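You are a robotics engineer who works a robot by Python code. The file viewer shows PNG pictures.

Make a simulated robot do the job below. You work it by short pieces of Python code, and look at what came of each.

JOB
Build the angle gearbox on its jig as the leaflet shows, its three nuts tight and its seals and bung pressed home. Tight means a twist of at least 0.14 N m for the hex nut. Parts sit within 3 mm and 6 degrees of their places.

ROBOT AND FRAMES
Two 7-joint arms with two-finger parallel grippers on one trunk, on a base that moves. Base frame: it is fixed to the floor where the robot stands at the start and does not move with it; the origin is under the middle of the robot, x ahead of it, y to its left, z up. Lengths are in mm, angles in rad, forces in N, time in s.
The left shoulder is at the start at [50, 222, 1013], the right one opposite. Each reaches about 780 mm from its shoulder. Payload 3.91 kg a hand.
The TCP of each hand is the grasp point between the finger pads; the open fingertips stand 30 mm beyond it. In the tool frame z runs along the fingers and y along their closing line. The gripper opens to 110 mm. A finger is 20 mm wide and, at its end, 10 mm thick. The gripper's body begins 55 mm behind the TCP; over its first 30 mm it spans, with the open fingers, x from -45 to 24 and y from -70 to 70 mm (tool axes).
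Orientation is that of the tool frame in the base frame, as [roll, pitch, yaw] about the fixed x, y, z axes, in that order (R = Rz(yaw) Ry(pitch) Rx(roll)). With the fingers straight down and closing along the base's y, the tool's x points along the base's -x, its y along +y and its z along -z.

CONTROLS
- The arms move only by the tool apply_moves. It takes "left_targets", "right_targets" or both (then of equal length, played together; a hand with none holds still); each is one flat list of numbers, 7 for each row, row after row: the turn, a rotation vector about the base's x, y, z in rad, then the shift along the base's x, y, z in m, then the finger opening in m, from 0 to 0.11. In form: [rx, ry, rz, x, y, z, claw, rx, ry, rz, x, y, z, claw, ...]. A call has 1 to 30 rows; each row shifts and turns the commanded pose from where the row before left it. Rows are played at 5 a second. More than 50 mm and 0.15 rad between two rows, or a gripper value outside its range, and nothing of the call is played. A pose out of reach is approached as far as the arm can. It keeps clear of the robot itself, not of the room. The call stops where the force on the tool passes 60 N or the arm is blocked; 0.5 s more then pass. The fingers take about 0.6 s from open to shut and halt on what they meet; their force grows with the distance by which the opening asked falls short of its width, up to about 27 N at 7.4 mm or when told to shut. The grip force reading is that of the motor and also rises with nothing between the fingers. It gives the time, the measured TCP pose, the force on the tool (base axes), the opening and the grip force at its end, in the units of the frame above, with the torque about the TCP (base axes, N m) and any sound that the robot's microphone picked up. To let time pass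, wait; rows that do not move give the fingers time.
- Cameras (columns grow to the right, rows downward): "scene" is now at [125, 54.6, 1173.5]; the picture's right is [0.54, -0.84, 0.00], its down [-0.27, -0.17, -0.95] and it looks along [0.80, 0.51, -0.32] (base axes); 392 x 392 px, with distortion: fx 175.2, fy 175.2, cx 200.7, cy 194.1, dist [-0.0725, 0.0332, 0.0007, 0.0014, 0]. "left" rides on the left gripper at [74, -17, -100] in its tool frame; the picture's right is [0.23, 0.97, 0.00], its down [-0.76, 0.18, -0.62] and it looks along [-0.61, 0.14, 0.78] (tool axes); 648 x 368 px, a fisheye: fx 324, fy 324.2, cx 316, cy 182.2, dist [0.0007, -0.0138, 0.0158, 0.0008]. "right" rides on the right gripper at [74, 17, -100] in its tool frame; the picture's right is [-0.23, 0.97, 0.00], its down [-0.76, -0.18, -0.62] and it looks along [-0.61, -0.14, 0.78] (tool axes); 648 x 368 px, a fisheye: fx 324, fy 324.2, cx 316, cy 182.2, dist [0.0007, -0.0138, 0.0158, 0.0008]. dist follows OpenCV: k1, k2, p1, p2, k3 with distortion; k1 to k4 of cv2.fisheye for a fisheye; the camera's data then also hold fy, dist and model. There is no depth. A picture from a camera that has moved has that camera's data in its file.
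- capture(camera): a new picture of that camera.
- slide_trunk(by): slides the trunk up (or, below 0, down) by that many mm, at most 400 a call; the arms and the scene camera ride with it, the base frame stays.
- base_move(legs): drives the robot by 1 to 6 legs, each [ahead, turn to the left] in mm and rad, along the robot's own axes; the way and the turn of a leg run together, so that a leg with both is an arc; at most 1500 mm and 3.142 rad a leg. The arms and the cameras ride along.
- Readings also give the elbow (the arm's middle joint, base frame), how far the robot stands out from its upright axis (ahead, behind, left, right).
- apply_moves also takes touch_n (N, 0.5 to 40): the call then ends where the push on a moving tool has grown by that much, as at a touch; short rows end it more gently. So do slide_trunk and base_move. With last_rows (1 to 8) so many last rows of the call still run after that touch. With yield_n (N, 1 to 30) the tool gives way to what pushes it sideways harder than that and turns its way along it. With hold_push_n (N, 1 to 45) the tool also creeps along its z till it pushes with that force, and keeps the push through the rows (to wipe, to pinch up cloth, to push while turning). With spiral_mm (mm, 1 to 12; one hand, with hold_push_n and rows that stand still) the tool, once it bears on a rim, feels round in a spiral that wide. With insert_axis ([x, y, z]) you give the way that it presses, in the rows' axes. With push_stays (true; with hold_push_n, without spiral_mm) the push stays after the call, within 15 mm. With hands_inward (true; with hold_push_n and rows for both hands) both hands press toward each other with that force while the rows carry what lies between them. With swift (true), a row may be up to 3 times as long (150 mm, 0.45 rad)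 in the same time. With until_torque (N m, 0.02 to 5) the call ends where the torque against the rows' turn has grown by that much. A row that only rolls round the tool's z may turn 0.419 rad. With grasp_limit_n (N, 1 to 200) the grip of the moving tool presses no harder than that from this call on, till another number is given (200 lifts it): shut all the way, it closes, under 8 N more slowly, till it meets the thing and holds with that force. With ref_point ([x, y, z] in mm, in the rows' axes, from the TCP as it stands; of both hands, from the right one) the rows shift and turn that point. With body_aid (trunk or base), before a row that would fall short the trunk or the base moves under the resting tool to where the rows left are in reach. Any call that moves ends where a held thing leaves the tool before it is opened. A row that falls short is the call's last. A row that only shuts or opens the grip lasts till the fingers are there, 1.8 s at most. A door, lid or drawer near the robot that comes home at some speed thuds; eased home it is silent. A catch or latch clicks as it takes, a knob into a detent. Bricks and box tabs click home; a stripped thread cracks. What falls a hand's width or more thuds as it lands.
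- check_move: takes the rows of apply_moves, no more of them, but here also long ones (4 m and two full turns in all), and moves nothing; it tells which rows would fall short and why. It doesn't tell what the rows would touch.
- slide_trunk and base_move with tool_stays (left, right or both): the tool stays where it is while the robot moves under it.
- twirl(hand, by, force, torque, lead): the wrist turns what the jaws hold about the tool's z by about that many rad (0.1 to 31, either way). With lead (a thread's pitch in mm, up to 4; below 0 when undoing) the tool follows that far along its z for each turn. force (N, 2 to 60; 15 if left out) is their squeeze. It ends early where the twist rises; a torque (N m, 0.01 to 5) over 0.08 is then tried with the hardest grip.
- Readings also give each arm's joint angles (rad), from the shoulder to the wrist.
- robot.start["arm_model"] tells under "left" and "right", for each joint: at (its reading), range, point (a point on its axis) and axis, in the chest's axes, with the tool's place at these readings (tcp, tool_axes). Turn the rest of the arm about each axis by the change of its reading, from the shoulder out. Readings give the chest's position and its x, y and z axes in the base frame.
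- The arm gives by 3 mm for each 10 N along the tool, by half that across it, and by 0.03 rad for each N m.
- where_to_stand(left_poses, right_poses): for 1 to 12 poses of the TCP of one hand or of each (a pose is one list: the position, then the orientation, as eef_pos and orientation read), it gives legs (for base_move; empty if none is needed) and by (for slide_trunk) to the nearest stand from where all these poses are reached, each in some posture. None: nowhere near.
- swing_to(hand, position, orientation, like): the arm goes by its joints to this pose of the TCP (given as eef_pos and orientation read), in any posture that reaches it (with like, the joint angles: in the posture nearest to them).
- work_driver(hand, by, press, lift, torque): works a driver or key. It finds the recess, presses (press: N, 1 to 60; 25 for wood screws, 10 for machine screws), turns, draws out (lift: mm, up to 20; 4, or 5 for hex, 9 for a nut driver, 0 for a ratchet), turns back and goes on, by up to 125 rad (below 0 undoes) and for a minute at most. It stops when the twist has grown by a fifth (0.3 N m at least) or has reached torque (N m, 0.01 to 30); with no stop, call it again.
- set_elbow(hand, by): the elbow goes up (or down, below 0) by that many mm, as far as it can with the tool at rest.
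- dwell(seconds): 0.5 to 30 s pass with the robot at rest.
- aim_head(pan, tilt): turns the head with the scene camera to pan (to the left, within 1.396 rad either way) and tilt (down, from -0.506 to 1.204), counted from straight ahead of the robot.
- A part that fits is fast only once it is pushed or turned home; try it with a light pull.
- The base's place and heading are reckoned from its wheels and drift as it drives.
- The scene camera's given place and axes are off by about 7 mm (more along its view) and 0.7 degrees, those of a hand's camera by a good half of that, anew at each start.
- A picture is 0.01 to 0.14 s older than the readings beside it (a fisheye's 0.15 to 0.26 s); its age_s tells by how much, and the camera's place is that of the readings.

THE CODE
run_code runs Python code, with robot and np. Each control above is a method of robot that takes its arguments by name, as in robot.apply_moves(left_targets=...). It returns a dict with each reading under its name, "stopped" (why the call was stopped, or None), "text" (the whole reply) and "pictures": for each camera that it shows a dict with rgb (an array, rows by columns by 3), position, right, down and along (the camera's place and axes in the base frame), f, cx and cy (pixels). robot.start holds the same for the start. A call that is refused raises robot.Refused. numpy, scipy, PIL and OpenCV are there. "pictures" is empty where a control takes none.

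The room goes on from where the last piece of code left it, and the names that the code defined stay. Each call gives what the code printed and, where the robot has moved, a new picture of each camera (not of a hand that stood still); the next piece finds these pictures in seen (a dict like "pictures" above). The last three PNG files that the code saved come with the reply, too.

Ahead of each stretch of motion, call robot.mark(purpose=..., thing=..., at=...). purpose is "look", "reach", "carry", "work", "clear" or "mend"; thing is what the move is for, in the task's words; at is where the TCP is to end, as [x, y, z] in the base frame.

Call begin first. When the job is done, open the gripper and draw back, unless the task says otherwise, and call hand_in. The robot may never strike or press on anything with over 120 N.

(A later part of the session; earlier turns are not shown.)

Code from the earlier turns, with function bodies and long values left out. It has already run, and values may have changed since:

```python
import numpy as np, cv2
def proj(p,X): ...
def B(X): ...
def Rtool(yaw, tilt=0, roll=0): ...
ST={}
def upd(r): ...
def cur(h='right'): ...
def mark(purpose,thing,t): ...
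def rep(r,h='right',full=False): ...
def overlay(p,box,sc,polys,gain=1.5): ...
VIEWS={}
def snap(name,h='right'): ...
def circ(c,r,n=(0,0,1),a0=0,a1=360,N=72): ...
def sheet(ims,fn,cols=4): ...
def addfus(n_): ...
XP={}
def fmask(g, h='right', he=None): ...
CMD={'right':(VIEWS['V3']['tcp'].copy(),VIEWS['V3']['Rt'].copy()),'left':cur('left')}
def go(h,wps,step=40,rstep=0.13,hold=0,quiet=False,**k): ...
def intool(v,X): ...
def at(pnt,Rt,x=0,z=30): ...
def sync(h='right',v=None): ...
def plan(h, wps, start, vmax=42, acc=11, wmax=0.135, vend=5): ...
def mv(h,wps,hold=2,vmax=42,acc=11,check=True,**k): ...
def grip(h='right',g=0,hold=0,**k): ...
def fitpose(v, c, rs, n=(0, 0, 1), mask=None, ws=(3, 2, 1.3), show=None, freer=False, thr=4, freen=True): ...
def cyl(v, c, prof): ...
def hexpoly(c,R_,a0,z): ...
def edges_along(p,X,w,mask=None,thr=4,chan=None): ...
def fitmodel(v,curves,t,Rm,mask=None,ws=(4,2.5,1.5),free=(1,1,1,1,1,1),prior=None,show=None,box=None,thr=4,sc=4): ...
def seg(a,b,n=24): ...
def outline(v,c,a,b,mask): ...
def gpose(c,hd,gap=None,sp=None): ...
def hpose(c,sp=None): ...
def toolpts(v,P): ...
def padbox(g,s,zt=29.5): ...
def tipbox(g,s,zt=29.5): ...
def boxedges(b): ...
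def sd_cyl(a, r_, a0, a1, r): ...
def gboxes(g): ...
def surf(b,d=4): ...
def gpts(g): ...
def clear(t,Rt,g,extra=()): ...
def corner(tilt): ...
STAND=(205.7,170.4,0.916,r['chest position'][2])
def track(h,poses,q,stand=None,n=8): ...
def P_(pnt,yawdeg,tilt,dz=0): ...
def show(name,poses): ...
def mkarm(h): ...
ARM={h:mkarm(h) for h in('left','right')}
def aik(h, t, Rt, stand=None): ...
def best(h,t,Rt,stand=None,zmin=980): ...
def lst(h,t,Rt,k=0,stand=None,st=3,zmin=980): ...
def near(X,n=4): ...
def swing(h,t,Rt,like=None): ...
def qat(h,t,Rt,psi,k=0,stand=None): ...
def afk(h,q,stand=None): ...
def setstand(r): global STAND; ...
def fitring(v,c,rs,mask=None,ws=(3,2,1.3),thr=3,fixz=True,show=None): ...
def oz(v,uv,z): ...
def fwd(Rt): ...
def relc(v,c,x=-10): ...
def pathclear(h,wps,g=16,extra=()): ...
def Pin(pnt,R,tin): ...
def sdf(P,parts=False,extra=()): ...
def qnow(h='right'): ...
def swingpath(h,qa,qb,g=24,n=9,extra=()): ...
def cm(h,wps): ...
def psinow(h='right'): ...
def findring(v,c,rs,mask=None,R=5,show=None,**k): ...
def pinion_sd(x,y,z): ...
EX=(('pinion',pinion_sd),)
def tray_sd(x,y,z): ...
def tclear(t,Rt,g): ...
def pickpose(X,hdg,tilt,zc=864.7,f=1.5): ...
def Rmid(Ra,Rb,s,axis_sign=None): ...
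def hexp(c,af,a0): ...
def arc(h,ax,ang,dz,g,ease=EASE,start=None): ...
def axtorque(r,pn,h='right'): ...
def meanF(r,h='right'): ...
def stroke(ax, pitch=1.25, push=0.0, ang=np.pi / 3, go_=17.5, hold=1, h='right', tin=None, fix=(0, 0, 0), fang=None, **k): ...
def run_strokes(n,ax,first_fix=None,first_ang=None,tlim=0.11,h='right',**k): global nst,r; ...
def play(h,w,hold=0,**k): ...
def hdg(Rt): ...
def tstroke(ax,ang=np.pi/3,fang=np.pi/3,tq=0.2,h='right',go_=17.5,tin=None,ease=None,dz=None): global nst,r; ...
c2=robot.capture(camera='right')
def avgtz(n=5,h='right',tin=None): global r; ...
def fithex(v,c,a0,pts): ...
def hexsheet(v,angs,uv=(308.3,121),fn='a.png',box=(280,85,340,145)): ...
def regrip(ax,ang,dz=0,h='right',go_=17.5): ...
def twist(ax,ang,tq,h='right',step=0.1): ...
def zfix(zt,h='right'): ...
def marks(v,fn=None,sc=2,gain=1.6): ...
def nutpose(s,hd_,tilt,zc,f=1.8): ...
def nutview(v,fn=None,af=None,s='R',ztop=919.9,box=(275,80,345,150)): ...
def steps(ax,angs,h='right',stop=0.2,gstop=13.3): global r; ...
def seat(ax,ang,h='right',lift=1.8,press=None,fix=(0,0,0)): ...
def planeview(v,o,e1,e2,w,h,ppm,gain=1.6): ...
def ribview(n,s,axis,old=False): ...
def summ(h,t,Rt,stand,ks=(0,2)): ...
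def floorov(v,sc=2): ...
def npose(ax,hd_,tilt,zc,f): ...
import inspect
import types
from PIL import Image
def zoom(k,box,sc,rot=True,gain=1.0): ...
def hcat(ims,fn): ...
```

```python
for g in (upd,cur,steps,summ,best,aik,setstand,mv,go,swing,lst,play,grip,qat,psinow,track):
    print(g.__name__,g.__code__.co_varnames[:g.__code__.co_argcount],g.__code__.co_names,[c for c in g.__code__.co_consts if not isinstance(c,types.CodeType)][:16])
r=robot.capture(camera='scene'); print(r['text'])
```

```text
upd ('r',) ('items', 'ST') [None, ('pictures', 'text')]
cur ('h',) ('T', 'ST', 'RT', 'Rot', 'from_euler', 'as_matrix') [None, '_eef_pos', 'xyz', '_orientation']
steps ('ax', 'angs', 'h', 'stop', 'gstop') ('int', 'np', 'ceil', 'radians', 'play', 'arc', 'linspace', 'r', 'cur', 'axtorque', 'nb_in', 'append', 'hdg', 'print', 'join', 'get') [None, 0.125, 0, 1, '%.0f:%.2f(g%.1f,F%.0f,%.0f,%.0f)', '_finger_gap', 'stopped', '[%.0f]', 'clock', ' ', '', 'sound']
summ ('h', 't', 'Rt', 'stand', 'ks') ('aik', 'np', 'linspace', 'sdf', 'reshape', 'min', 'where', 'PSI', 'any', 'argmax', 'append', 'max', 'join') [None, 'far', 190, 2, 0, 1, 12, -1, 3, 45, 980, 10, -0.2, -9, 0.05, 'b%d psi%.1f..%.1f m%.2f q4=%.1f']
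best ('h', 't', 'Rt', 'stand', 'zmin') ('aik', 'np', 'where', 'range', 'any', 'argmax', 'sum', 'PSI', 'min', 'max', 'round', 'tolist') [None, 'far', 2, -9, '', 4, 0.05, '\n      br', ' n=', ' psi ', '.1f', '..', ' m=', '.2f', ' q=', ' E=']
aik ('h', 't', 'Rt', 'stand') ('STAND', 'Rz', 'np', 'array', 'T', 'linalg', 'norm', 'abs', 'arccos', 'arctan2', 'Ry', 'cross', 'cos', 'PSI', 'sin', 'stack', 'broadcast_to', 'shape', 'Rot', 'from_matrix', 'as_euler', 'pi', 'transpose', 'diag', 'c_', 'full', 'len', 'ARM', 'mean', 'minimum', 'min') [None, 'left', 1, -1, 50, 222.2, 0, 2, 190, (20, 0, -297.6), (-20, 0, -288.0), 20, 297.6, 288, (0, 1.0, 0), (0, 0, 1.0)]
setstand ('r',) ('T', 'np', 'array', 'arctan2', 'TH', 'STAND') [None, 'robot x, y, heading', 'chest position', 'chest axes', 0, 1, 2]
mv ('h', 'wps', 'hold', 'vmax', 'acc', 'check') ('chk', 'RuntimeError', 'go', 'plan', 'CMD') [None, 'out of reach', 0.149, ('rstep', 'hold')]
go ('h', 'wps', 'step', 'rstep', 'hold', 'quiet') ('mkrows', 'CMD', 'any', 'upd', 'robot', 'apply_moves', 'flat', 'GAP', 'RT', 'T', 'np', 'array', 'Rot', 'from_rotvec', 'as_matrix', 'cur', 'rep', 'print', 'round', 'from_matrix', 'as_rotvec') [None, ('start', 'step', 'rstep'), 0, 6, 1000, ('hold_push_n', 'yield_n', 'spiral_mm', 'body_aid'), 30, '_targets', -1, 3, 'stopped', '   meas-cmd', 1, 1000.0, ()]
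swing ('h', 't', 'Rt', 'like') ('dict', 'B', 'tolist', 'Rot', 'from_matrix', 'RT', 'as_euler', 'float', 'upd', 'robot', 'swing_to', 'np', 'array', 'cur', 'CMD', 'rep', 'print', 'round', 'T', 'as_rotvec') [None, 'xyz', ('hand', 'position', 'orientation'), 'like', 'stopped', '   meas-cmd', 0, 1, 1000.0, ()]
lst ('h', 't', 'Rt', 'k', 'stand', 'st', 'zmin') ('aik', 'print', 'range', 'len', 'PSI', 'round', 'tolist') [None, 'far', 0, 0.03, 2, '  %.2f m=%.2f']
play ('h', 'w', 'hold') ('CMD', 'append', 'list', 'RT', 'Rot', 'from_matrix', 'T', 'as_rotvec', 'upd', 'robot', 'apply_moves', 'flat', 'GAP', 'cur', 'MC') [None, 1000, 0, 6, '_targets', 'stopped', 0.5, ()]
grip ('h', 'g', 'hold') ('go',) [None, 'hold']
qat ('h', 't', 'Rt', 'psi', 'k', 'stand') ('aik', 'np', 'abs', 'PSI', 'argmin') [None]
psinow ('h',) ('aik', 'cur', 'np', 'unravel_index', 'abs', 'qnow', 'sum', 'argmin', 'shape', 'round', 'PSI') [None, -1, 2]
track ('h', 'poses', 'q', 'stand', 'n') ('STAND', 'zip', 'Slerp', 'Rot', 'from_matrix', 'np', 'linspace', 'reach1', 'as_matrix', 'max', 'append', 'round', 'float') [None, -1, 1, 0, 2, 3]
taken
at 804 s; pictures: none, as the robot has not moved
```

```python
r=dict(ST); print({k:v for k,v in ST.items() if not k.startswith('left')})
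setstand(r); print(STAND, qnow(), psinow())
print(ARM['right'] if isinstance(ARM,dict) else ARM)
RB=np.array([1076.7,14.8,875.]); NK=np.array([705.3,382.5,1018.])
for cz in (1230.8,1150,1100):
    st=STAND[:3]+(cz,)
    print('chest',cz)
    for yaw in (-20,0,20):
        for tl in (0.4,0.55,0.7):
            t,R=P_(np.r_[RB[:2],869],yaw,tl)
            print(' pick',yaw,tl,summ('right',t,R,st))
    for yaw in (20,45,70):
        for tl in (0.4,0.55,0.7):
            t,R=P_(np.r_[NK[:2],1022],yaw,tl)
            print(' put',yaw,tl,summ('right',t,R,st))
```

```text
{'stopped': None, 'clock': 804.5, 'right_eef_pos': [455.8, 662.2, 945.6], 'right_orientation': [3.141, -0.413, -1.602], 'right_wrist_force': [0.3, 1.0, 2.7], 'right_wrist_torque': [-0.03, -0.01, 0.13], 'right_finger_gap': 14.0, 'right_grip_force': 26.9, 'right_joint angles': [1.466, 0.314, -1.822, 0.874, 1.796, -1.688, 0.284], 'right_elbow': [511.5, 466.2, 1198.1], 'trunk travel left (down, up)': [-474.0, 9.0], 'robot x, y, heading': [130.1, 229.5, 1.273], 'stands out': [639.0, 293.0, 461.0, 365.0], 'chest position': [131.2, 228.3, 1230.9], 'chest axes': [[0.2895, 0.9572, 0.0002], [-0.9572, 0.2895, -0.0001], [-0.0001, -0.0001, 1.0]], 'head pan, tilt': [-0.852, 0.55], "right joints allow a turn about the tool's z of": [2.793, -3.142], 'right_mean force': [-0.33, 0.05, 1.26], 'stopped in row 6 (right hand)': 'the held thing left the tool; the commanded pose is now the measured one', 'the right tool went since the first touch': [-0.2, 0.2, -0.6], 'stopped in row 12 (right hand)': "the force on the tool changed by as much as was asked; the commanded pose now lies on the row's line, as far along as the tool got", 'stopped in row 11 (right hand)': "the force on the tool changed by as much as was asked; the commanded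 pose now lies on the row's line, as far along as the tool got", 'stopped in row 5 (right hand)': "the force on the tool changed by as much as was asked; the commanded pose now lies on the row's line, as far along as the tool got", 'stopped in row 4 (right hand)': "the force on the tool changed by as much as was asked; the commanded pose now lies on the row's line, as far along as the tool got", 'stopped in row 3 (right hand)': 'the torque grew by the amount asked; the commanded pose is now the measured one', 'stopped in row 8 (right hand)': 'the held thing left the tool; the commanded pose is now the measured one', 'stopped in row 9 (right hand)': "the force on the tool changed by as much as was asked; the commanded pose now lies on the row's line, as far along as the tool got"}
(np.float64(205.20855366106167), np.float64(164.99630148683687), np.float64(0.9050982641001456), np.float64(1230.9)) [ 1.466  0.314 -1.822  0.874  1.796 -1.688  0.284] (np.int64(0), np.float64(1.36))
{'P': array([[  50.   , -157.8  ,    0.   ],
       [  50.   , -222.2  ,    0.   ],
       [  49.984, -222.194,  -89.268],
       [  70.   , -222.165, -297.597],
       [  50.017, -222.164, -389.763],
       [  50.057, -222.16 , -585.572],
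       [  50.052, -222.152, -640.572]]), 'A': array([[ 0., -1.,  0.],
       [-1.,  0., -0.],
       [ 0.,  0., -1.],
       [ 0., -1., -0.],
       [ 0.,  0., -1.],
       [ 0., -1., -0.],
       [-0.,  0., -1.]]), 'tcp': array([  50.052, -222.141, -775.572]), 'Rt': array([[-1., -0., -0.],
       [-0.,  1.,  0.],
       [ 0.,  0., -1.]]), 'rng': array([[-1.152,  2.967],
       [-0.401,  2.566],
       [-2.566,  2.566],
       [ 0.035,  2.513],
       [-2.862,  2.862],
       [-2.007,  2.007],
       [-3.002,  3.002]])}
chest 1230.8
 pick -20 0.4 far
 pick -20 0.55 far
 pick -20 0.7 b0 psi0.5..3.1 m0.56 q4=0.6
 pick 0 0.4 far
 pick 0 0.55 far
 pick 0 0.7 b0 psi0.6..3.1 m0.63 q4=0.7
 pick 20 0.4 far
 pick 20 0.55 far
 pick 20 0.7 b0 psi0.8..3.1 m0.41 q4=0.4
 put 20 0.4 b0 psi0.9..2.1 m0.58 q4=1.9 | b2 psi0.8..1.2 m0.17 q4=1.9
 put 20 0.55 b0 psi0.9..2.1 m0.47 q4=2.0 | b2 psi0.8..1.2 m0.16 q4=2.0
 put 20 0.7 b0 psi0.9..2.1 m0.39 q4=2.1 | b2 psi0.9..1.1 m0.14 q4=2.1
 put 45 0.4 b0 psi1.0..2.4 m0.54 q4=2.0 | b2 psi0.7..1.2 m0.25 q4=2.0
 put 45 0.55 b0 psi1.0..2.6 m0.41 q4=2.1 | b2 psi0.7..1.2 m0.28 q4=2.1
 put 45 0.7 b0 psi1.1..2.7 m0.31 q4=2.2 | b2 psi0.7..1.2 m0.31 q4=2.2
 put 70 0.4 b0 psi1.0..2.6 m0.57 q4=1.9 | b2 psi0.7..1.3 m0.30 q4=1.9
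 put 70 0.55 b0 psi1.2..2.8 m0.46 q4=2.1 | b2 psi0.6..1.3 m0.37 q4=2.1
 put 70 0.7 b0 psi1.2..2.8 m0.37 q4=2.1 | b2 psi0.6..1.3 m0.37 q4=2.1
chest 1150
 pick -20 0.4 far
 pick -20 0.55 b0 psi0.8..3.1 m0.54 q4=0.6
 pick -20 0.7 b0 psi0.9..3.1 m0.81 q4=0.8
 pick 0 0.4 far
 pick 0 0.55 b0 psi0.8..3.1 m0.60 q4=0.6
 pick 0 0.7 b0 psi1.0..3.1 m0.86 q4=0.9 | b2 psi0.3..0.7 m0.09 q4=0.9
 pick 20 0.4 far
 pick 20 0.55 b0 psi0.7..3.1 m0.42 q4=0.5
 pick 20 0.7 b0 psi0.9..3.1 m0.72 q4=0.8
 put 20 0.4 b0 psi0.9..1.9 m0.55 q4=1.9 | b2 psi0.8..1.4 m0.24 q4=1.9
 put 20 0.55 b0 psi0.9..1.9 m0.50 q4=2.0 | b2 psi0.8..1.3 m0.25 q4=2.0
 put 20 0.7 b0 psi0.8..1.8 m0.39 q4=2.1 | b2 psi0.8..1.3 m0.24 q4=2.1
 put 45 0.4 b0 psi1.0..2.1 m0.57 q4=1.9 | b2 psi0.8..1.4 m0.32 q4=1.9
 put 45 0.55 b0 psi1.0..2.3 m0.44 q4=2.1 | b2 psi0.7..1.4 m0.37 q4=2.1
 put 45 0.7 b0 psi1.1..2.4 m0.31 q4=2.2 | b2 psi0.7..1.4 m0.31 q4=2.2
 put 70 0.4 b0 psi1.1..2.3 m0.60 q4=1.9 | b2 psi0.7..1.4 m0.39 q4=1.9
 put 70 0.55 b0 psi1.2..2.5 m0.48 q4=2.0 | b2 psi0.7..1.5 m0.47 q4=2.0
 put 70 0.7 b0 psi1.3..2.5 m0.37 q4=2.1 | b2 psi0.6..1.5 m0.37 q4=2.1
chest 1100
 pick -20 0.4 far
 pick -20 0.55 b0 psi0.9..3.1 m0.62 q4=0.7
 pick -20 0.7 b0 psi1.0..2.5 m0.88 q4=0.9 | b2 psi-0.1..1.0 m0.20 q4=0.9
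 pick 0 0.4 far
 pick 0 0.55 b0 psi1.0..3.1 m0.67 q4=0.7 | b2 psi0.3..0.8 m0.13 q4=0.7
 pick 0 0.7 b0 psi1.2..2.5 m0.93 q4=1.0 | b2 psi-0.2..1.2 m0.38 q4=1.0
 pick 20 0.4 far
 pick 20 0.55 b0 psi0.9..3.1 m0.52 q4=0.6
 pick 20 0.7 b0 psi1.2..2.7 m0.80 q4=0.8 | b2 psi-0.2..1.2 m0.34 q4=0.8
 put 20 0.4 b0 psi0.9..1.8 m0.52 q4=1.8 | b2 psi0.9..1.4 m0.26 q4=1.8
 put 20 0.55 b0 psi0.8..1.8 m0.51 q4=2.0 | b2 psi0.8..1.4 m0.27 q4=2.0
 put 20 0.7 b0 psi0.8..1.8 m0.44 q4=2.1 | b2 psi0.8..1.4 m0.26 q4=2.1
 put 45 0.4 b0 psi1.0..2.0 m0.58 q4=1.9 | b2 psi0.8..1.5 m0.34 q4=1.9
 put 45 0.55 b0 psi1.0..2.1 m0.49 q4=2.0 | b2 psi0.8..1.5 m0.39 q4=2.0
 put 45 0.7 b0 psi1.1..2.3 m0.36 q4=2.2 | b2 psi0.7..1.5 m0.36 q4=2.2
 put 70 0.4 b0 psi1.1..2.3 m0.66 q4=1.8 | b2 psi0.8..1.5 m0.39 q4=1.8
 put 70 0.55 b0 psi1.2..2.4 m0.53 q4=2.0 | b2 psi0.7..1.6 m0.49 q4=2.0
 put 70 0.7 b0 psi1.3..2.4 m0.42 q4=2.1 | b2 psi0.7..1.6 m0.42 q4=2.1
at 804 s; pictures: none, as the robot has not moved
```

```python
t0,R0=CMD['right']; dz0=cur()[0]-t0; print(dz0)
tip0=t0+R0@np.array([0,0,29.5]); print(tip0)
R1=Rtool(np.radians(64),-0.30); R2=Rtool(np.radians(55),-0.05); R3=Rtool(np.radians(30),0.25); R4=Rtool(np.radians(8),0.58); R5=Rtool(0,0.7)
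w=[(t0+[0,0,1.],R0,19),
   (t0+[1,3,22.],R0,20),
   (at([664,448,990],R1),R1,24),
   (at([690,430,1090],R2),R2,35),
   (at([800,290,1085],R3),R3,50),
   (at([980,80,990],R4),R4,62),
   (P_([1066,14.8,893],0,0.7)[0],R5,62)]
print(w[0][0])
pathclear('right',w[1:],20,EX); print(cm('right',w))
```

```text
[0.614 2.835 6.59 ]
[660.006 437.325 912.074]
[664.706 448.398 940.01 ]
clear [(-0.9, 'rib', 'f2'), (2.3, 'port', 'f2'), (17.0, 'neck', 'f2'), (31.0, 'shaft', 'f1'), (57.9, 'pinion', 'f1'), (33.0, 'bench', 'f1')]
ok
at 804 s; pictures: scene
```

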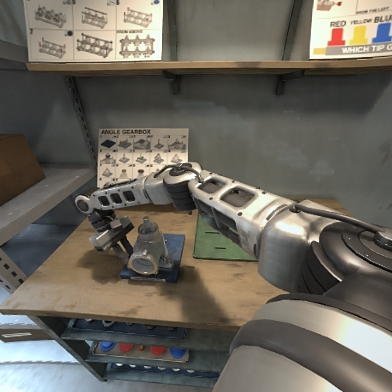

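```python
w=[(t0+[0,0,1.],R0,18),
   (t0-R0[:,2]*30,R0,20),
   (at([668,458,1000],R1),R1,24),
   (at([690,435,1090],R2),R2,35),
   (at([800,290,1085],R3),R3,50),
   (at([980,80,990],R4),R4,62),
   (P_([1066,14.8,895],0,0.7)[0],R5,62)]
pathclear('right',w[1:],20,EX)
mark('clear','left hex nut',w[2][0])
r=go('right',w[:1],hold=0,quiet=True)
mark('reach','red bearing',w[-1][0])
r=mv('right',w[1:],hold=3)
v=snap('V128')
```

```text
clear [(-0.3, 'rib', 'f2'), (10.0, 'port', 'f2'), (25.4, 'neck', 'f2'), (30.8, 'shaft', 'f1'), (57.9, 'pinion', 'f1'), (35.0, 'bench', 'f1')]
[810.8] right pos [1056.1   17.7  927.7] z [ 0.649  0.004 -0.761] y [-0.001  1.     0.005] F [-0.8 -0.3  1. ] Tq [ 0.02 -0.01  0.01] gap 61.8 grip 0.1 stop None
   q [1.342, 1.349, -1.991, 0.866, 1.48, -0.428, 0.719] elbow [ 684.  -50. 1207.] right_mean force: [0.34, 0.07, 0.05] | right joints allow a turn about the tool's z of: [2.269, -3.665]
   meas-cmd [1.4 2.9 3.7] [ 5. -6.  1.]
at 811 s; pictures: scene, right
```

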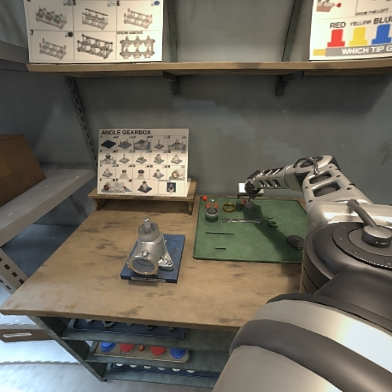

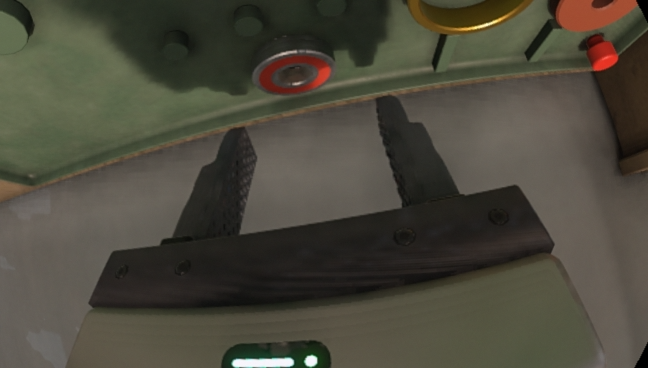

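```python
sh=[]
print(oz(v,(293,73),875), v['tcp'], CMD['right'][0])
c=findring(v,oz(v,(293,73),875),[22,18.5,13],mask=fmask(62),R=4,show=sh)
print(c)
c2=fitring(v,oz(v,(293,73),875),[22,18.5,13],mask=fmask(62),fixz=False,show=sh)
print(c2)
sheet(sh,'a.png',cols=2)
hcat([zoom(v,(240,25,350,105),7,gain=1.6),zoom(v,(540,0,640,85),7,gain=1.6)],'b.png')
```

```text
[1071.695   12.839  875.   ] [1055.975   17.569  928.543] [1054.644   14.8    924.005]
Traceback (most recent call last):
  File "code220", line 4, in <module>
    c=findring(v,oz(v,(293,73),875),[22,18.5,13],mask=fmask(62),R=4,show=sh)
  File "code138", line 12, in findring
    a,o1=samp(cc+[0,0,q[1]],q[0]-0.6); b,o2=samp(cc+[0,0,q[1]],q[0]+0.6); s_+=np.sum(np.sqrt(np.linalg.norm(a-b,axis=1))*(o1&o2))
                      ~^^^
TypeError: 'int' object is not subscriptable
at 811 s; pictures: none, as the robot has not moved
```

```python
sh=[]
c=findring(v,oz(v,(293,73),875),[(21.5,0),(18.5,0),(12.5,0)],mask=fmask(62),R=4,show=sh)
print(c)
c2=fitring(v,oz(v,(293,73),875),[(21.5,0),(18.5,0),(12.5,0)],mask=fmask(62),fixz=False,show=sh)
print(c2)
sheet(sh,'a.png',cols=2)
hcat([zoom(v,(240,25,350,105),7,gain=1.6),zoom(v,(540,0,640,85),7,gain=1.6)],'b.png')
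```

```text
Traceback (most recent call last):
  File "code221", line 3, in <module>
    c=findring(v,oz(v,(293,73),875),[(21.5,0),(18.5,0),(12.5,0)],mask=fmask(62),R=4,show=sh)
  File "code138", line 14, in findring
    return fitring(v,bestc[1],rs,mask=mask,ws=(2,1.5,1.3),show=show,**k)
  File "code115", line 5, in fitring
    E=[edgepts(v,c+n*q[1],q[0],n,q[2],w,mask=mask,sign=q[3],thr=thr,N=48) for q in rs]
                                 ~^^^
IndexError: tuple index out of range
at 811 s; pictures: none, as the robot has not moved
```

```python
def RS(*a): return [(x[0],x[1] if len(x)>1 else 0,x[2] if len(x)>2 else (0,360),x[3] if len(x)>3 else 0) for x in [y if isinstance(y,tuple) else (y,) for y in a]]
sh=[]
c=findring(v,oz(v,(293,73),875),RS(21.5,18.5,12.5),mask=fmask(62),R=4,show=sh)
print(c)
c2=fitring(v,oz(v,(293,73),875),RS(21.5,18.5,12.5),mask=fmask(62),fixz=False,show=sh)
print(c2)
sheet(sh,'a.png',cols=2)
hcat([zoom(v,(240,25,350,105),7,gain=1.6),zoom(v,(540,0,640,85),7,gain=1.6)],'b.png')
```

```text
ring [1074.78   12.85  875.  ] dr [-0.34  0.01 -0.21] [26, 44, 44] res 0.13
[1074.777   12.847  875.   ]
  ring [1074.78   12.85  875.  ] dr [-0.32  0.03 -0.22] [25, 43, 44] res 0.13
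[1074.777   12.854  875.   ]
at 811 s; pictures: a.png, b.png
```

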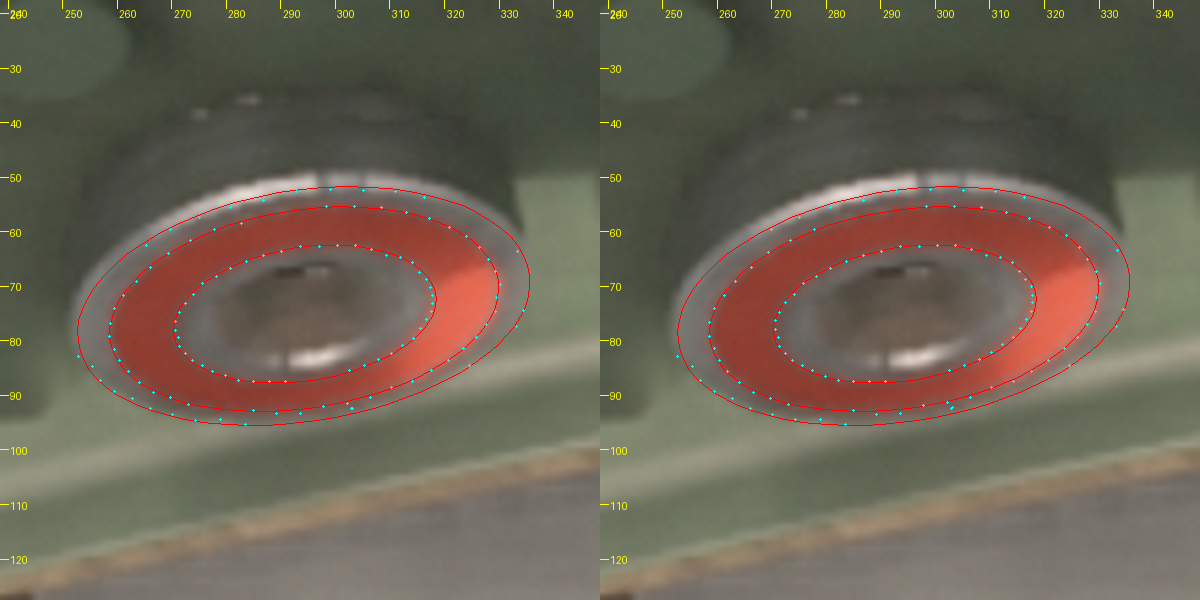

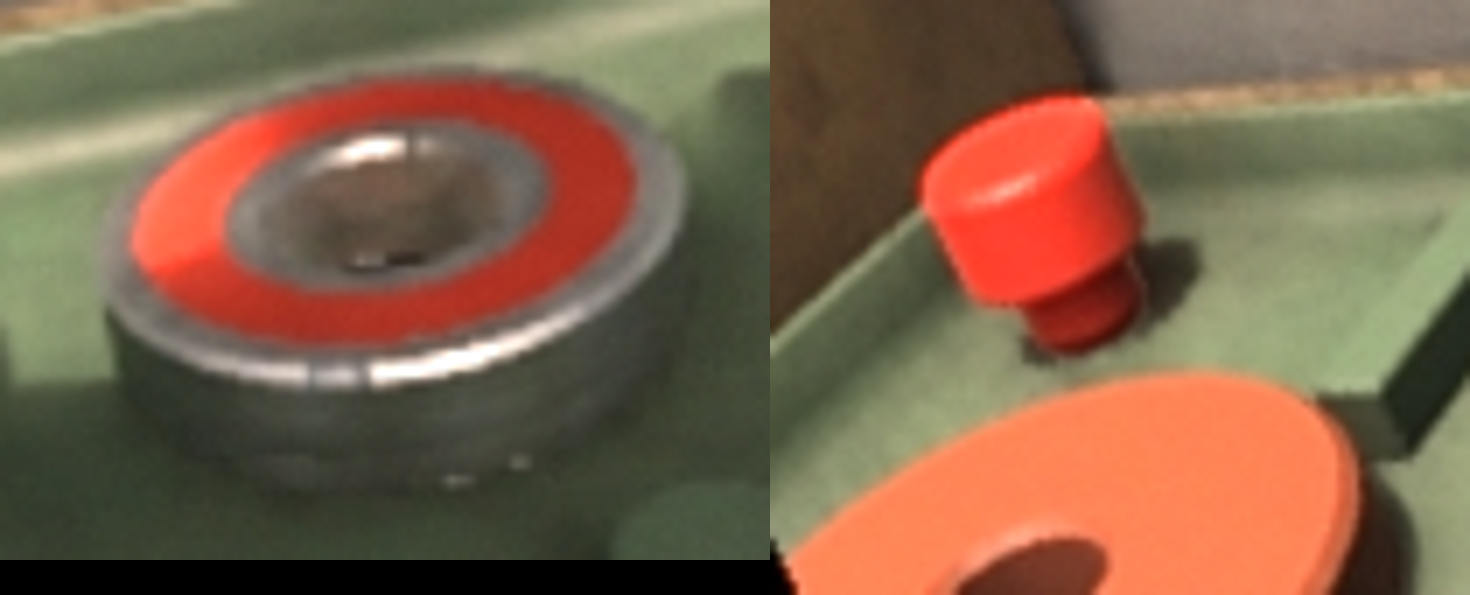

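```python
cB=c.copy()
print([np.round(proj(v,B(np.array([cB[0]-21.7,cB[1],z])))) for z in (862,863,864,865)])
sync('right',v)
t,R=P_([cB[0]-0.3,cB[1],868.6],0,0.7)
mark('reach','red bearing',t)
r=mv('right',[(t+[-2,0,10],R,56),(t,R,52)],hold=2)
v=snap('V129'); print(v['tcp']-t)
c=findring(v,cB,RS(21.2,18.5,12.3),mask=fmask(52),R=3); print(relc(v,c))
```

```text
[array([[280.,  32.]]), array([[281.,  34.]]), array([[281.,  36.]]), array([[281.,  37.]])]
[811.9] right pos [1062.1   13.   897.6] z [ 0.643 -0.001 -0.765] y [-0.001  1.    -0.003] F [0.6 0.4 0.5] Tq [-0.03 -0.01  0.04] gap 52.0 grip 0.0 stop None
   q [1.176, 1.246, -1.937, 0.682, 1.731, -0.363, 0.522] elbow [ 691.  -24. 1187.] right_mean force: [0.18, -0.25, -0.26] | right joints allow a turn about the tool's z of: [2.618, -3.491]
   meas-cmd [-1.   0.2 -0. ] [-3.  1.  1.]
[-0.518 -0.171  0.056]
  ring [1074.52   12.75  875.  ] dr [ 0.02 -0.13  0.06] [29, 40, 48] res 0.17
corner [1089.24   12.67  881.51] fwd -14.72 lat 0.11 dz -6.51
[-14.722   0.08   -6.514]
at 812 s; pictures: scene, right
```

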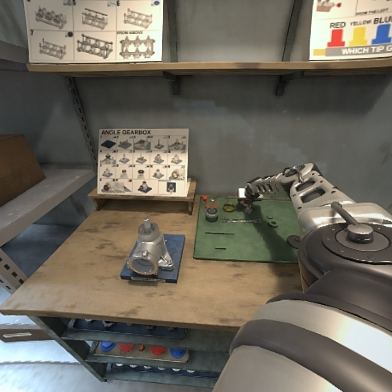

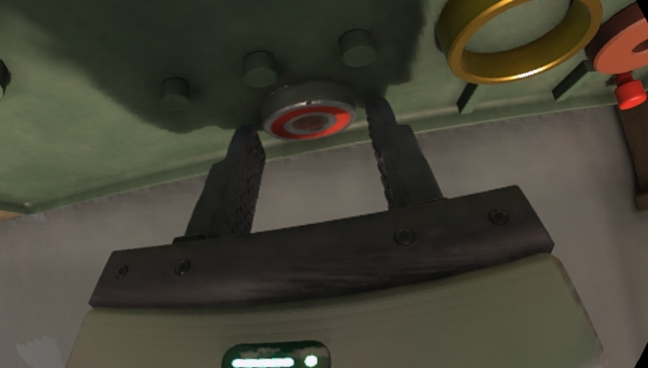

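```python
print(relc(v,c,x=10))
r=grip('right',0,hold=2)
v=snap('V130')
c=findring(v,c,RS(21.2,18.5,12.3),mask=fmask(43),R=3); print(relc(v,c,x=10))
sh=[]
o=fitpose(v,c,RS(21.2,18.5,12.3),mask=fmask(43),show=sh); print(o); sheet(sh,'a.png',cols=1)
```

```text
corner [1073.93   12.63  868.64] fwd 0.59 lat 0.11 dz 6.36
[0.587 0.12  6.355]
[813.3] right pos [1062.    13.2  897.6] z [ 0.642  0.001 -0.767] y [-0.002  1.    -0.   ] F [0.1 0.4 0.2] Tq [-0.02  0.01  0.01] gap 42.7 grip 26.7 stop None
   q [1.178, 1.246, -1.937, 0.682, 1.73, -0.365, 0.524] elbow [ 689.  -25. 1183.] right_mean force: [0.12, -0.03, 0.15] | right joints allow a turn about the tool's z of: [2.618, -3.491]
   meas-cmd [-1.1  0.3 -0. ] [-0.  3.  2.]
  ring [1072.79   12.93  875.  ] dr [-0.32 -0.19 -0.07] [16, 32, 48] res 0.21
corner [1073.87   12.77  868.64] fwd -1.08 lat 0.15 dz 6.36
[-1.085  0.154  6.357]
  pose [1074.86   12.64  874.13] [-0.003  0.001  1.   ] [34, 65, 90] res 0.22
(array([1074.861,   12.64 ,  874.127]), array([-0.003,  0.001,  1.   ]))
at 813 s; pictures: scene, right, a.png
```

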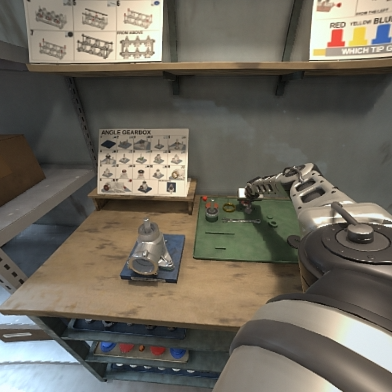

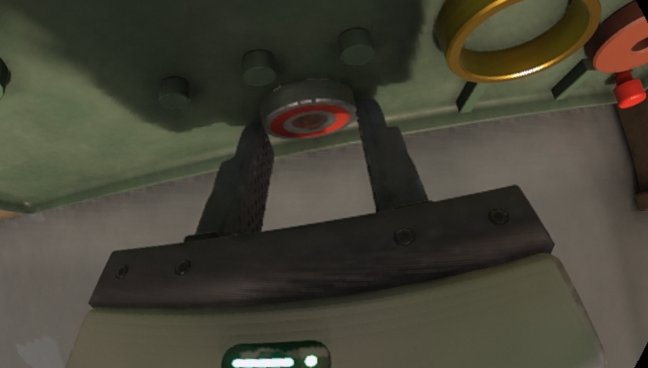

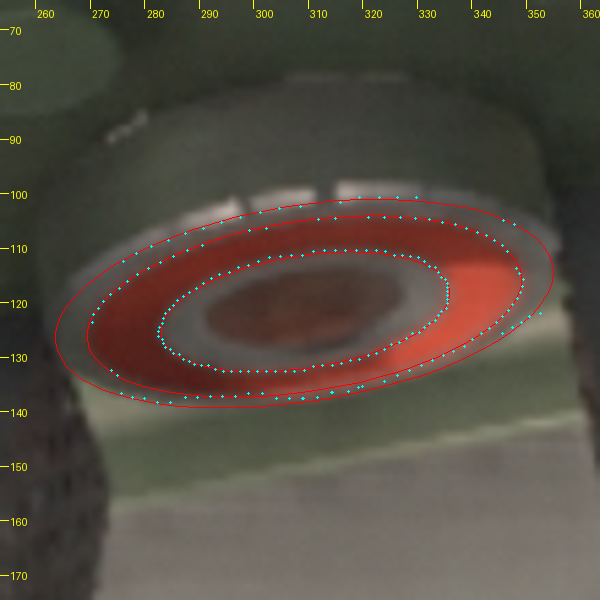

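```python
bin_=intool(v,np.array([1074.5,12.7,874.3])); print(bin_)
sync('right',v)
t0,R0=CMD['right']
Ra=Rtool(np.radians(8),0.7); Rb=Rtool(np.radians(25),0.7); Rc=Rtool(np.radians(40),0.7)
w=[(t0+[0,0,25],R0,0),(Pin([1030,50,975],Ra,bin_),Ra,0),(Pin([850,230,1085],Rb,bin_),Rb,0),(Pin([720,368,1095],Rc,bin_),Rc,0),(Pin([704.6,382.6,1080],Rc,bin_),Rc,0)]
pathclear('right',w,43,EX); print(cm('right',w))
mark('carry','red bearing',w[-1][0])
r=mv('right',w,hold=3)
v=snap('V131')
```

```text
[ 5.885 -0.077 25.569]
clear [(10.9, 'bench', 'f1'), (40.5, 'bench', 'f1'), (54.8, 'pinion', 'f1'), (31.9, 'shaft', 'f1'), (21.7, 'shaft', 'f2')]
ok
[817.6] right pos [ 694.2  375.8 1103.5] z [ 0.492  0.418 -0.764] y [-0.645  0.764  0.003] F [ 0.2 -0.6 -1.7] Tq [-0.02 -0.   -0.03] gap 42.7 grip 27.5 stop None
   q [1.799, 1.1, -1.759, 2.215, 0.97, -1.363, 1.403] elbow [ 705.   30. 1262.] right_mean force: [-0.21, 0.14, -1.35] | right joints allow a turn about the tool's z of: [1.745, -4.538]
   meas-cmd [-1.2  0.8  0.2] [3. 0. 3.]
at 818 s; pictures: scene, right
```

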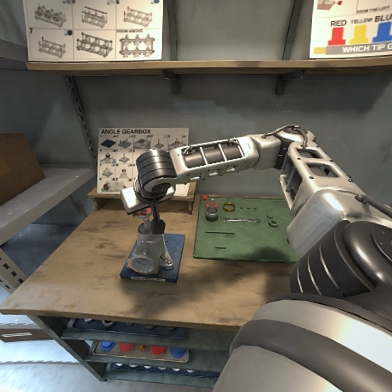

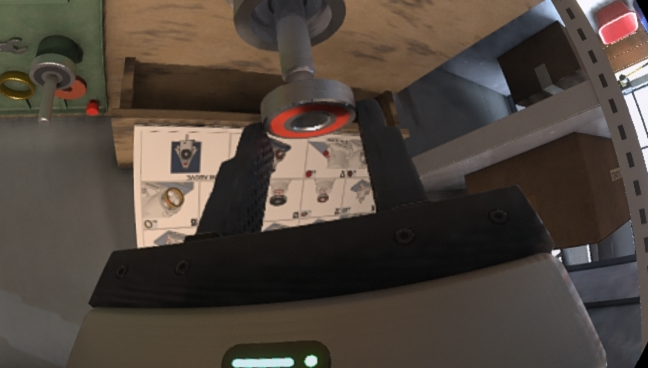

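```python
sh=[]
cb=v['tcp']+v['Rt']@bin_
o=fitpose(v,cb,RS(21.2,18.5,12.3),mask=fmask(43),show=sh); print(cb,o)
nk=findring(v,NK,RS(30.6,22.5),R=4,show=sh); print(nk)
st_=np.array([704.6,382.6,1056.])
polys=[(B(circ(st_,7.5)),'red'),(B(circ(st_-[0,0,1.5],8.5)),'red'),(B(circ(st_-[0,0,20],8.5)),'yellow'),(B(circ(st_-[0,0,40],8.5)),'yellow')]
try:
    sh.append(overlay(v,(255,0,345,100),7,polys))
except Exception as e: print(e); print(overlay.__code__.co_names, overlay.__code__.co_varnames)
sheet(sh,'a.png',cols=3)
```

```text
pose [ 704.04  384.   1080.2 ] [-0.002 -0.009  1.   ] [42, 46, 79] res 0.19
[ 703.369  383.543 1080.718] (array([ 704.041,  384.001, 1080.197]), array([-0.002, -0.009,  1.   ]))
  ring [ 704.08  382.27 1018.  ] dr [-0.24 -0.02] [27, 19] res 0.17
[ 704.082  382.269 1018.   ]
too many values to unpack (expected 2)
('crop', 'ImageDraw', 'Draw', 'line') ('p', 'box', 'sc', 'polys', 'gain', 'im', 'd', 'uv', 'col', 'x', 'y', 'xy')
at 818 s; pictures: a.png
```

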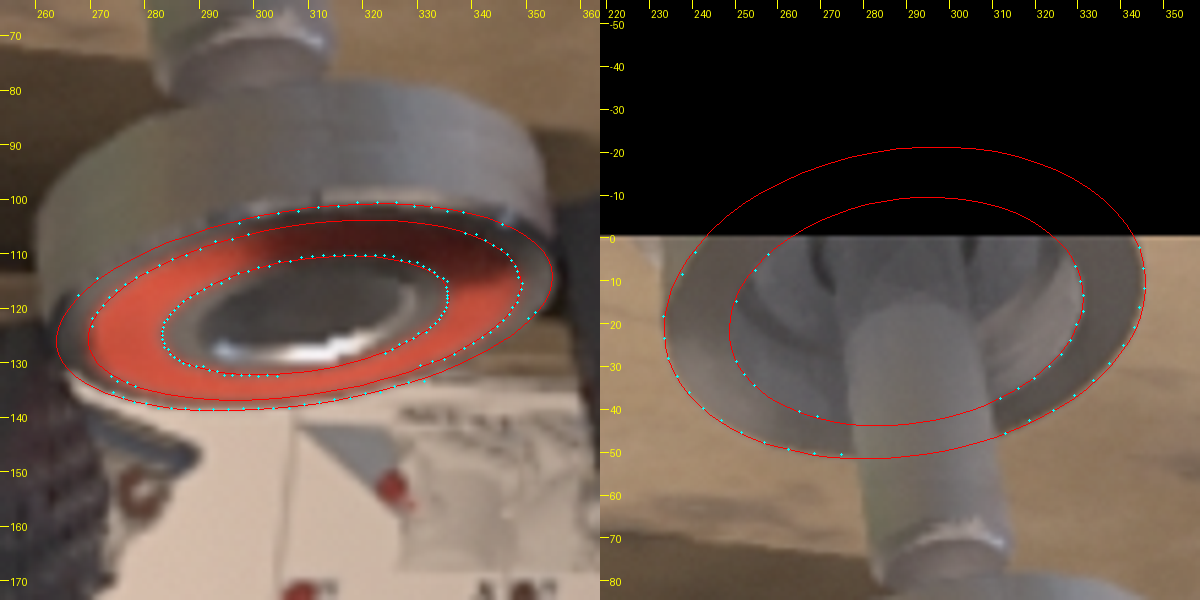

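```python
def ov(v,box,sc,curves,gain=1.5):
    return overlay(v,box,sc,[(proj(v,B(np.array(X))),col) for X,col in curves],gain)
ims=[]
for st_ in (np.array([704.1,382.3,1056.]),np.array([704.1,383.3,1056.])):
    ims.append(ov(v,(255,0,345,100),7,[(circ(st_,7.3),'red'),(circ(st_-[0,0,1.5],8.5),'red'),(circ(st_-[0,0,20],8.5),'yellow'),(circ(st_-[0,0,40],8.5),'yellow')]))
sheet(ims,'a.png',cols=2)
print(fitring(v,[704.1,382.8,1056.],RS((7.3,0,(130,310)),(8.5,-1.5,(130,310))),ws=(2,1.5,1.2)))
```

```text
ring [ 705.02  382.73 1056.  ] dr [-0.03 -0.02] [43, 20] res 0.14
[ 705.016  382.726 1056.   ]
at 818 s; pictures: a.png
```

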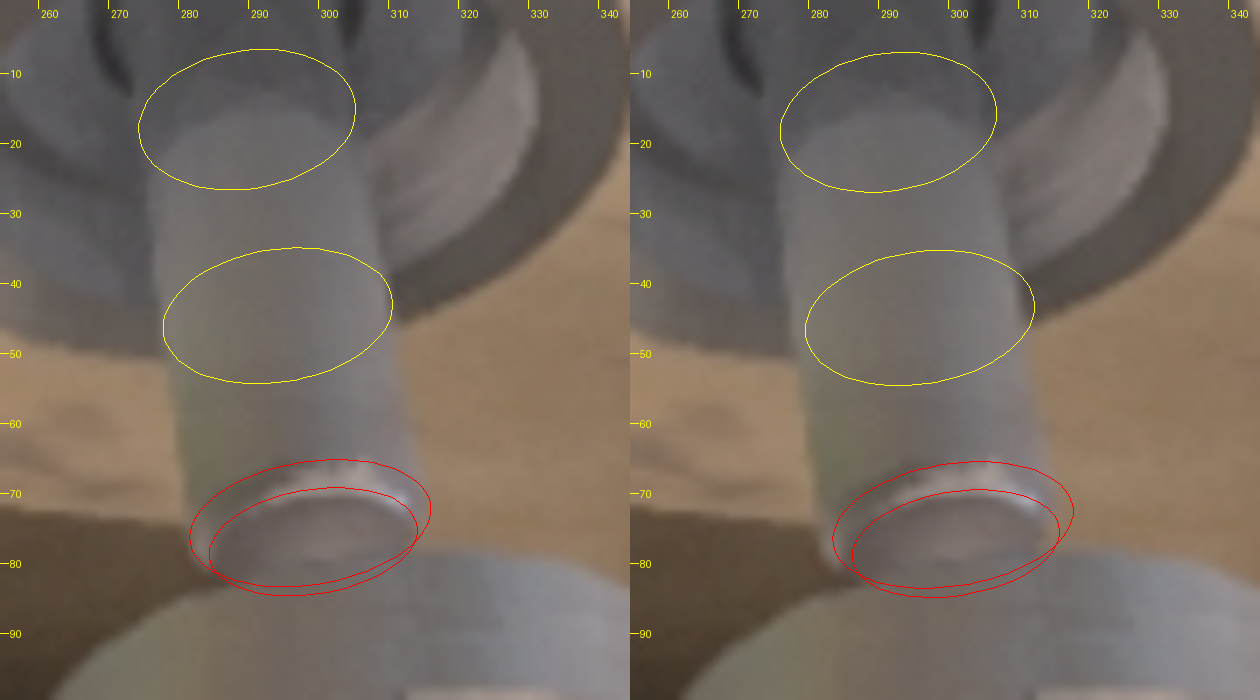

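```python
bin_=intool(v,np.array([703.8,383.8,1080.4])); print(bin_)
sync('right',v)
Rc=CMD['right'][1]
w=[(Pin([704.6,382.4,1070],Rc,bin_),Rc,0),(Pin([704.6,382.4,1060],Rc,bin_),Rc,0),(Pin([704.3,382.3,1032],Rc,bin_),Rc,0),(Pin([704.2,382.3,1023.5],Rc,bin_),Rc,0)]
mark('carry','red bearing',w[-1][0])
r=go('right',w,step=5,hold=2,touch_n=5)
v=snap('V132'); print(v['tcp']+v['Rt']@bin_)
```

```text
[ 5.713 -0.159 26.131]
[821.0] right pos [ 695.6  374.6 1050.1] z [ 0.492  0.418 -0.764] y [-0.645  0.764  0.003] F [-1.1 -0.7 -0.3] Tq [-0.02  0.03  0.01] gap 42.0 grip 24.8 stop stopped in row 14 (right hand): the force on the tool changed by as much as was asked; the commanded pose now lies on the row's line, as far along as the tool got
   q [1.667, 1.096, -1.827, 2.208, 0.794, -1.283, 1.487] elbow [ 703.   32. 1243.] right joints allow a turn about the tool's z of: [1.571, -4.712] | stopped in row 14 (right hand): the force on the tool changed by as much as was asked; the commanded pose now lies on the row's line, as far along as the tool got
   meas-cmd [0. 0. 0.] [0. 0. 0.]
[ 705.573  382.258 1026.657]
at 821 s; pictures: scene, right
```

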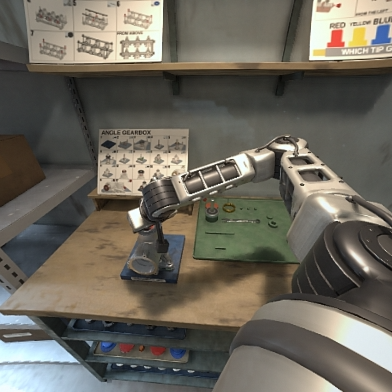

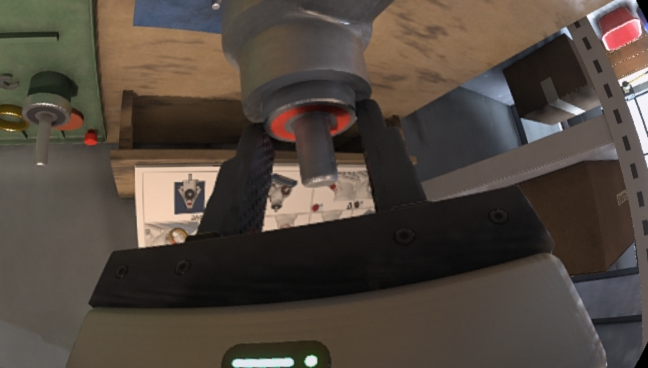

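```python
v=snap('V132')
cb=v['tcp']+v['Rt']@bin_
sh=[]
o=fitpose(v,cb,RS((21.2,0,(130,310)),18.5,(12.3,0,(130,310))),mask=fmask(43),show=sh); print(cb,o)
nk=np.array([705,382.3,1018])
sh.append(ov(v,(230,50,385,170),5,[(circ(nk,30.4),'cyan'),(circ(nk,22.5),'cyan')],gain=2))
sheet(sh,'a.png',cols=2)
hcat([zoom(v,(230,40,385,190),7,gain=2)],'b.png')
```

```text
pose [ 706.2   382.95 1026.96] [-0.036 -0.04   0.999] [48, 46, 90] res 0.17
[ 705.573  382.258 1026.657] (array([ 706.204,  382.949, 1026.965]), array([-0.036, -0.04 ,  0.999]))
at 821 s; pictures: a.png, b.png
```

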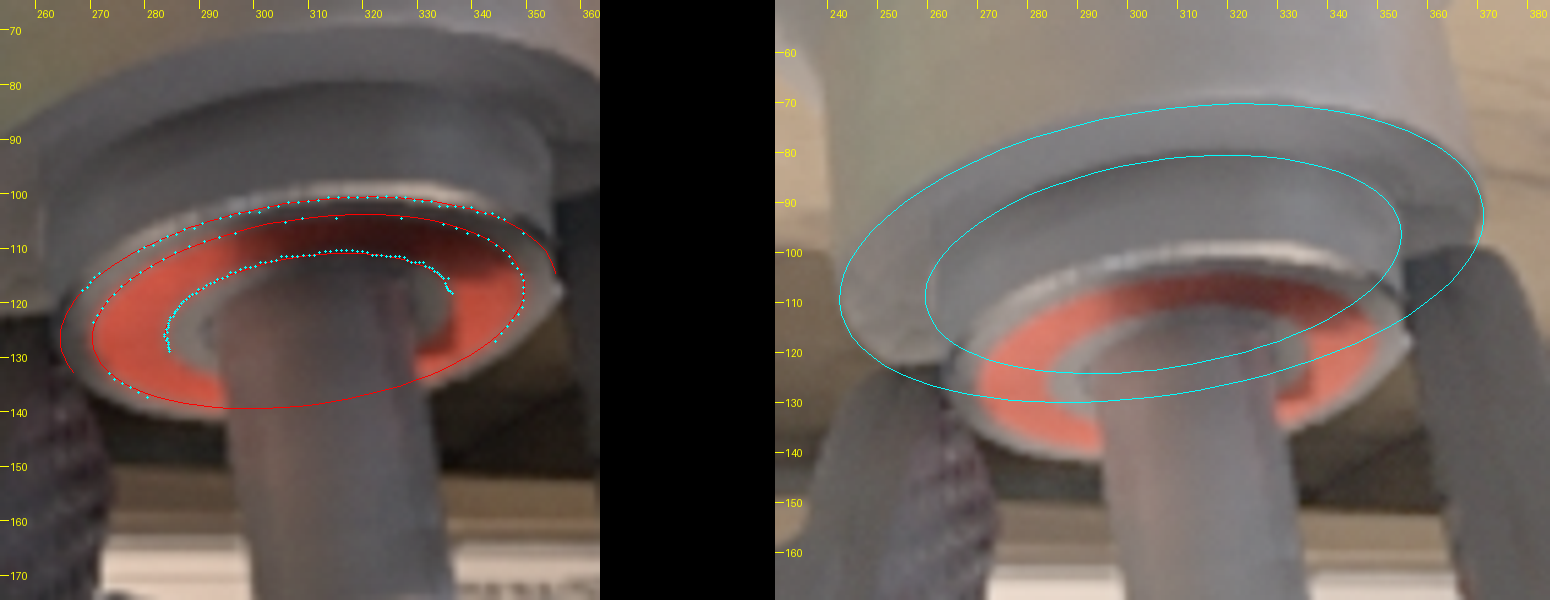

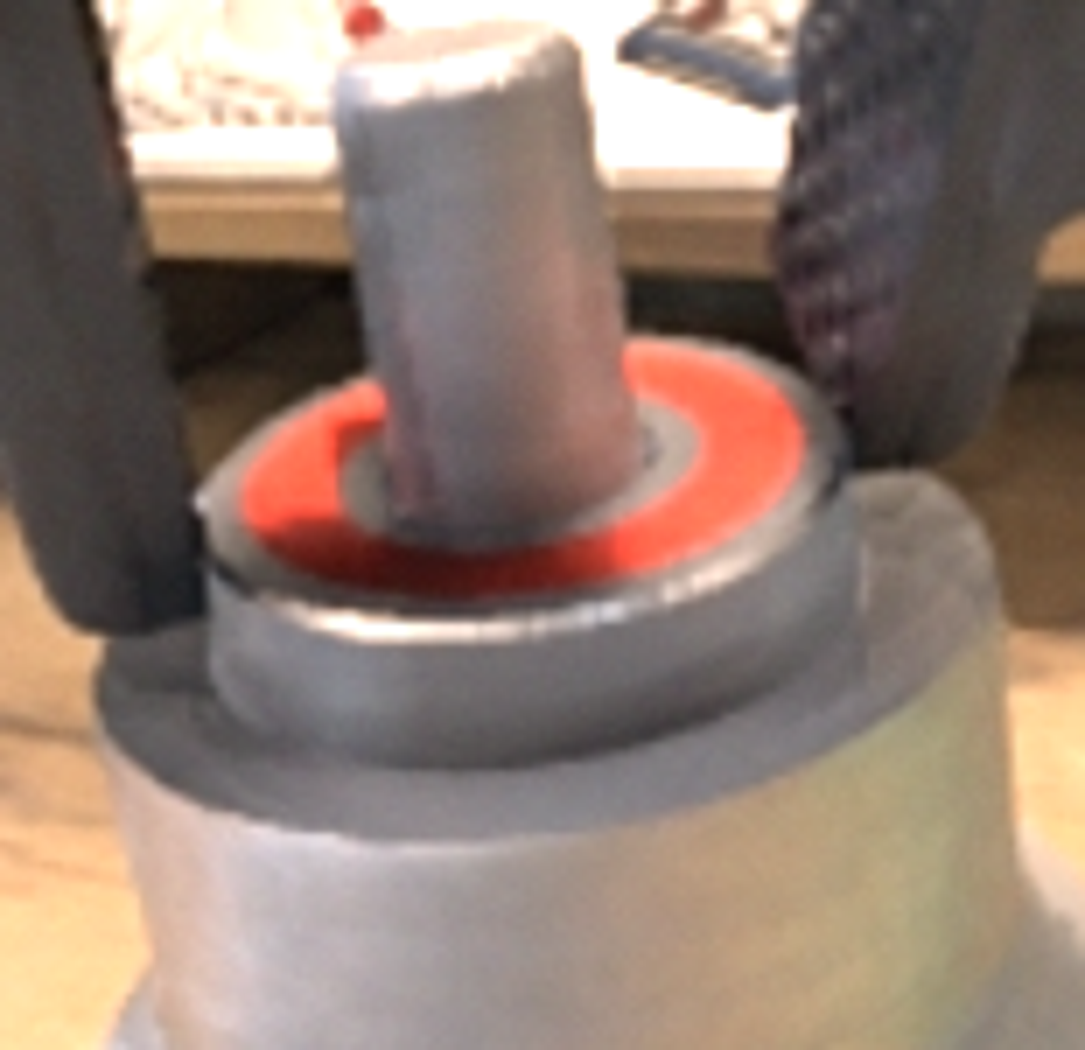

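```python
t0,R0=CMD['right']
mark('clear','red bearing',t0+[0,0,10])
r=go('right',[(t0+[-0.5,-0.3,0],R0,47)],hold=1,quiet=True)
r=go('right',[(t0+[-0.5,-0.3,10],R0,47)],hold=2)
v=snap('V133')
sh=[]
sh.append(ov(v,(230,30,385,170),5,[(circ(nk,30.4),'cyan'),(circ(nk,22.5),'cyan')],gain=2))
sheet(sh,'a.png',cols=2)
```

```text
[822.2] right pos [ 695.5  372.8 1059.6] z [ 0.491  0.418 -0.764] y [-0.645  0.764  0.004] F [0.9 0.4 0. ] Tq [-0.01 -0.03  0.  ] gap 47.5 grip 0.1 stop None
   q [1.684, 1.103, -1.81, 2.217, 0.826, -1.299, 1.468] elbow [ 707.   28. 1248.] right_mean force: [-0.17, -0.1, 0.27] | right joints allow a turn about the tool's z of: [1.571, -4.712]
   meas-cmd [ 0.3 -1.5 -0.5] [-0.  1. -0.]
at 822 s; pictures: scene, right, a.png
```

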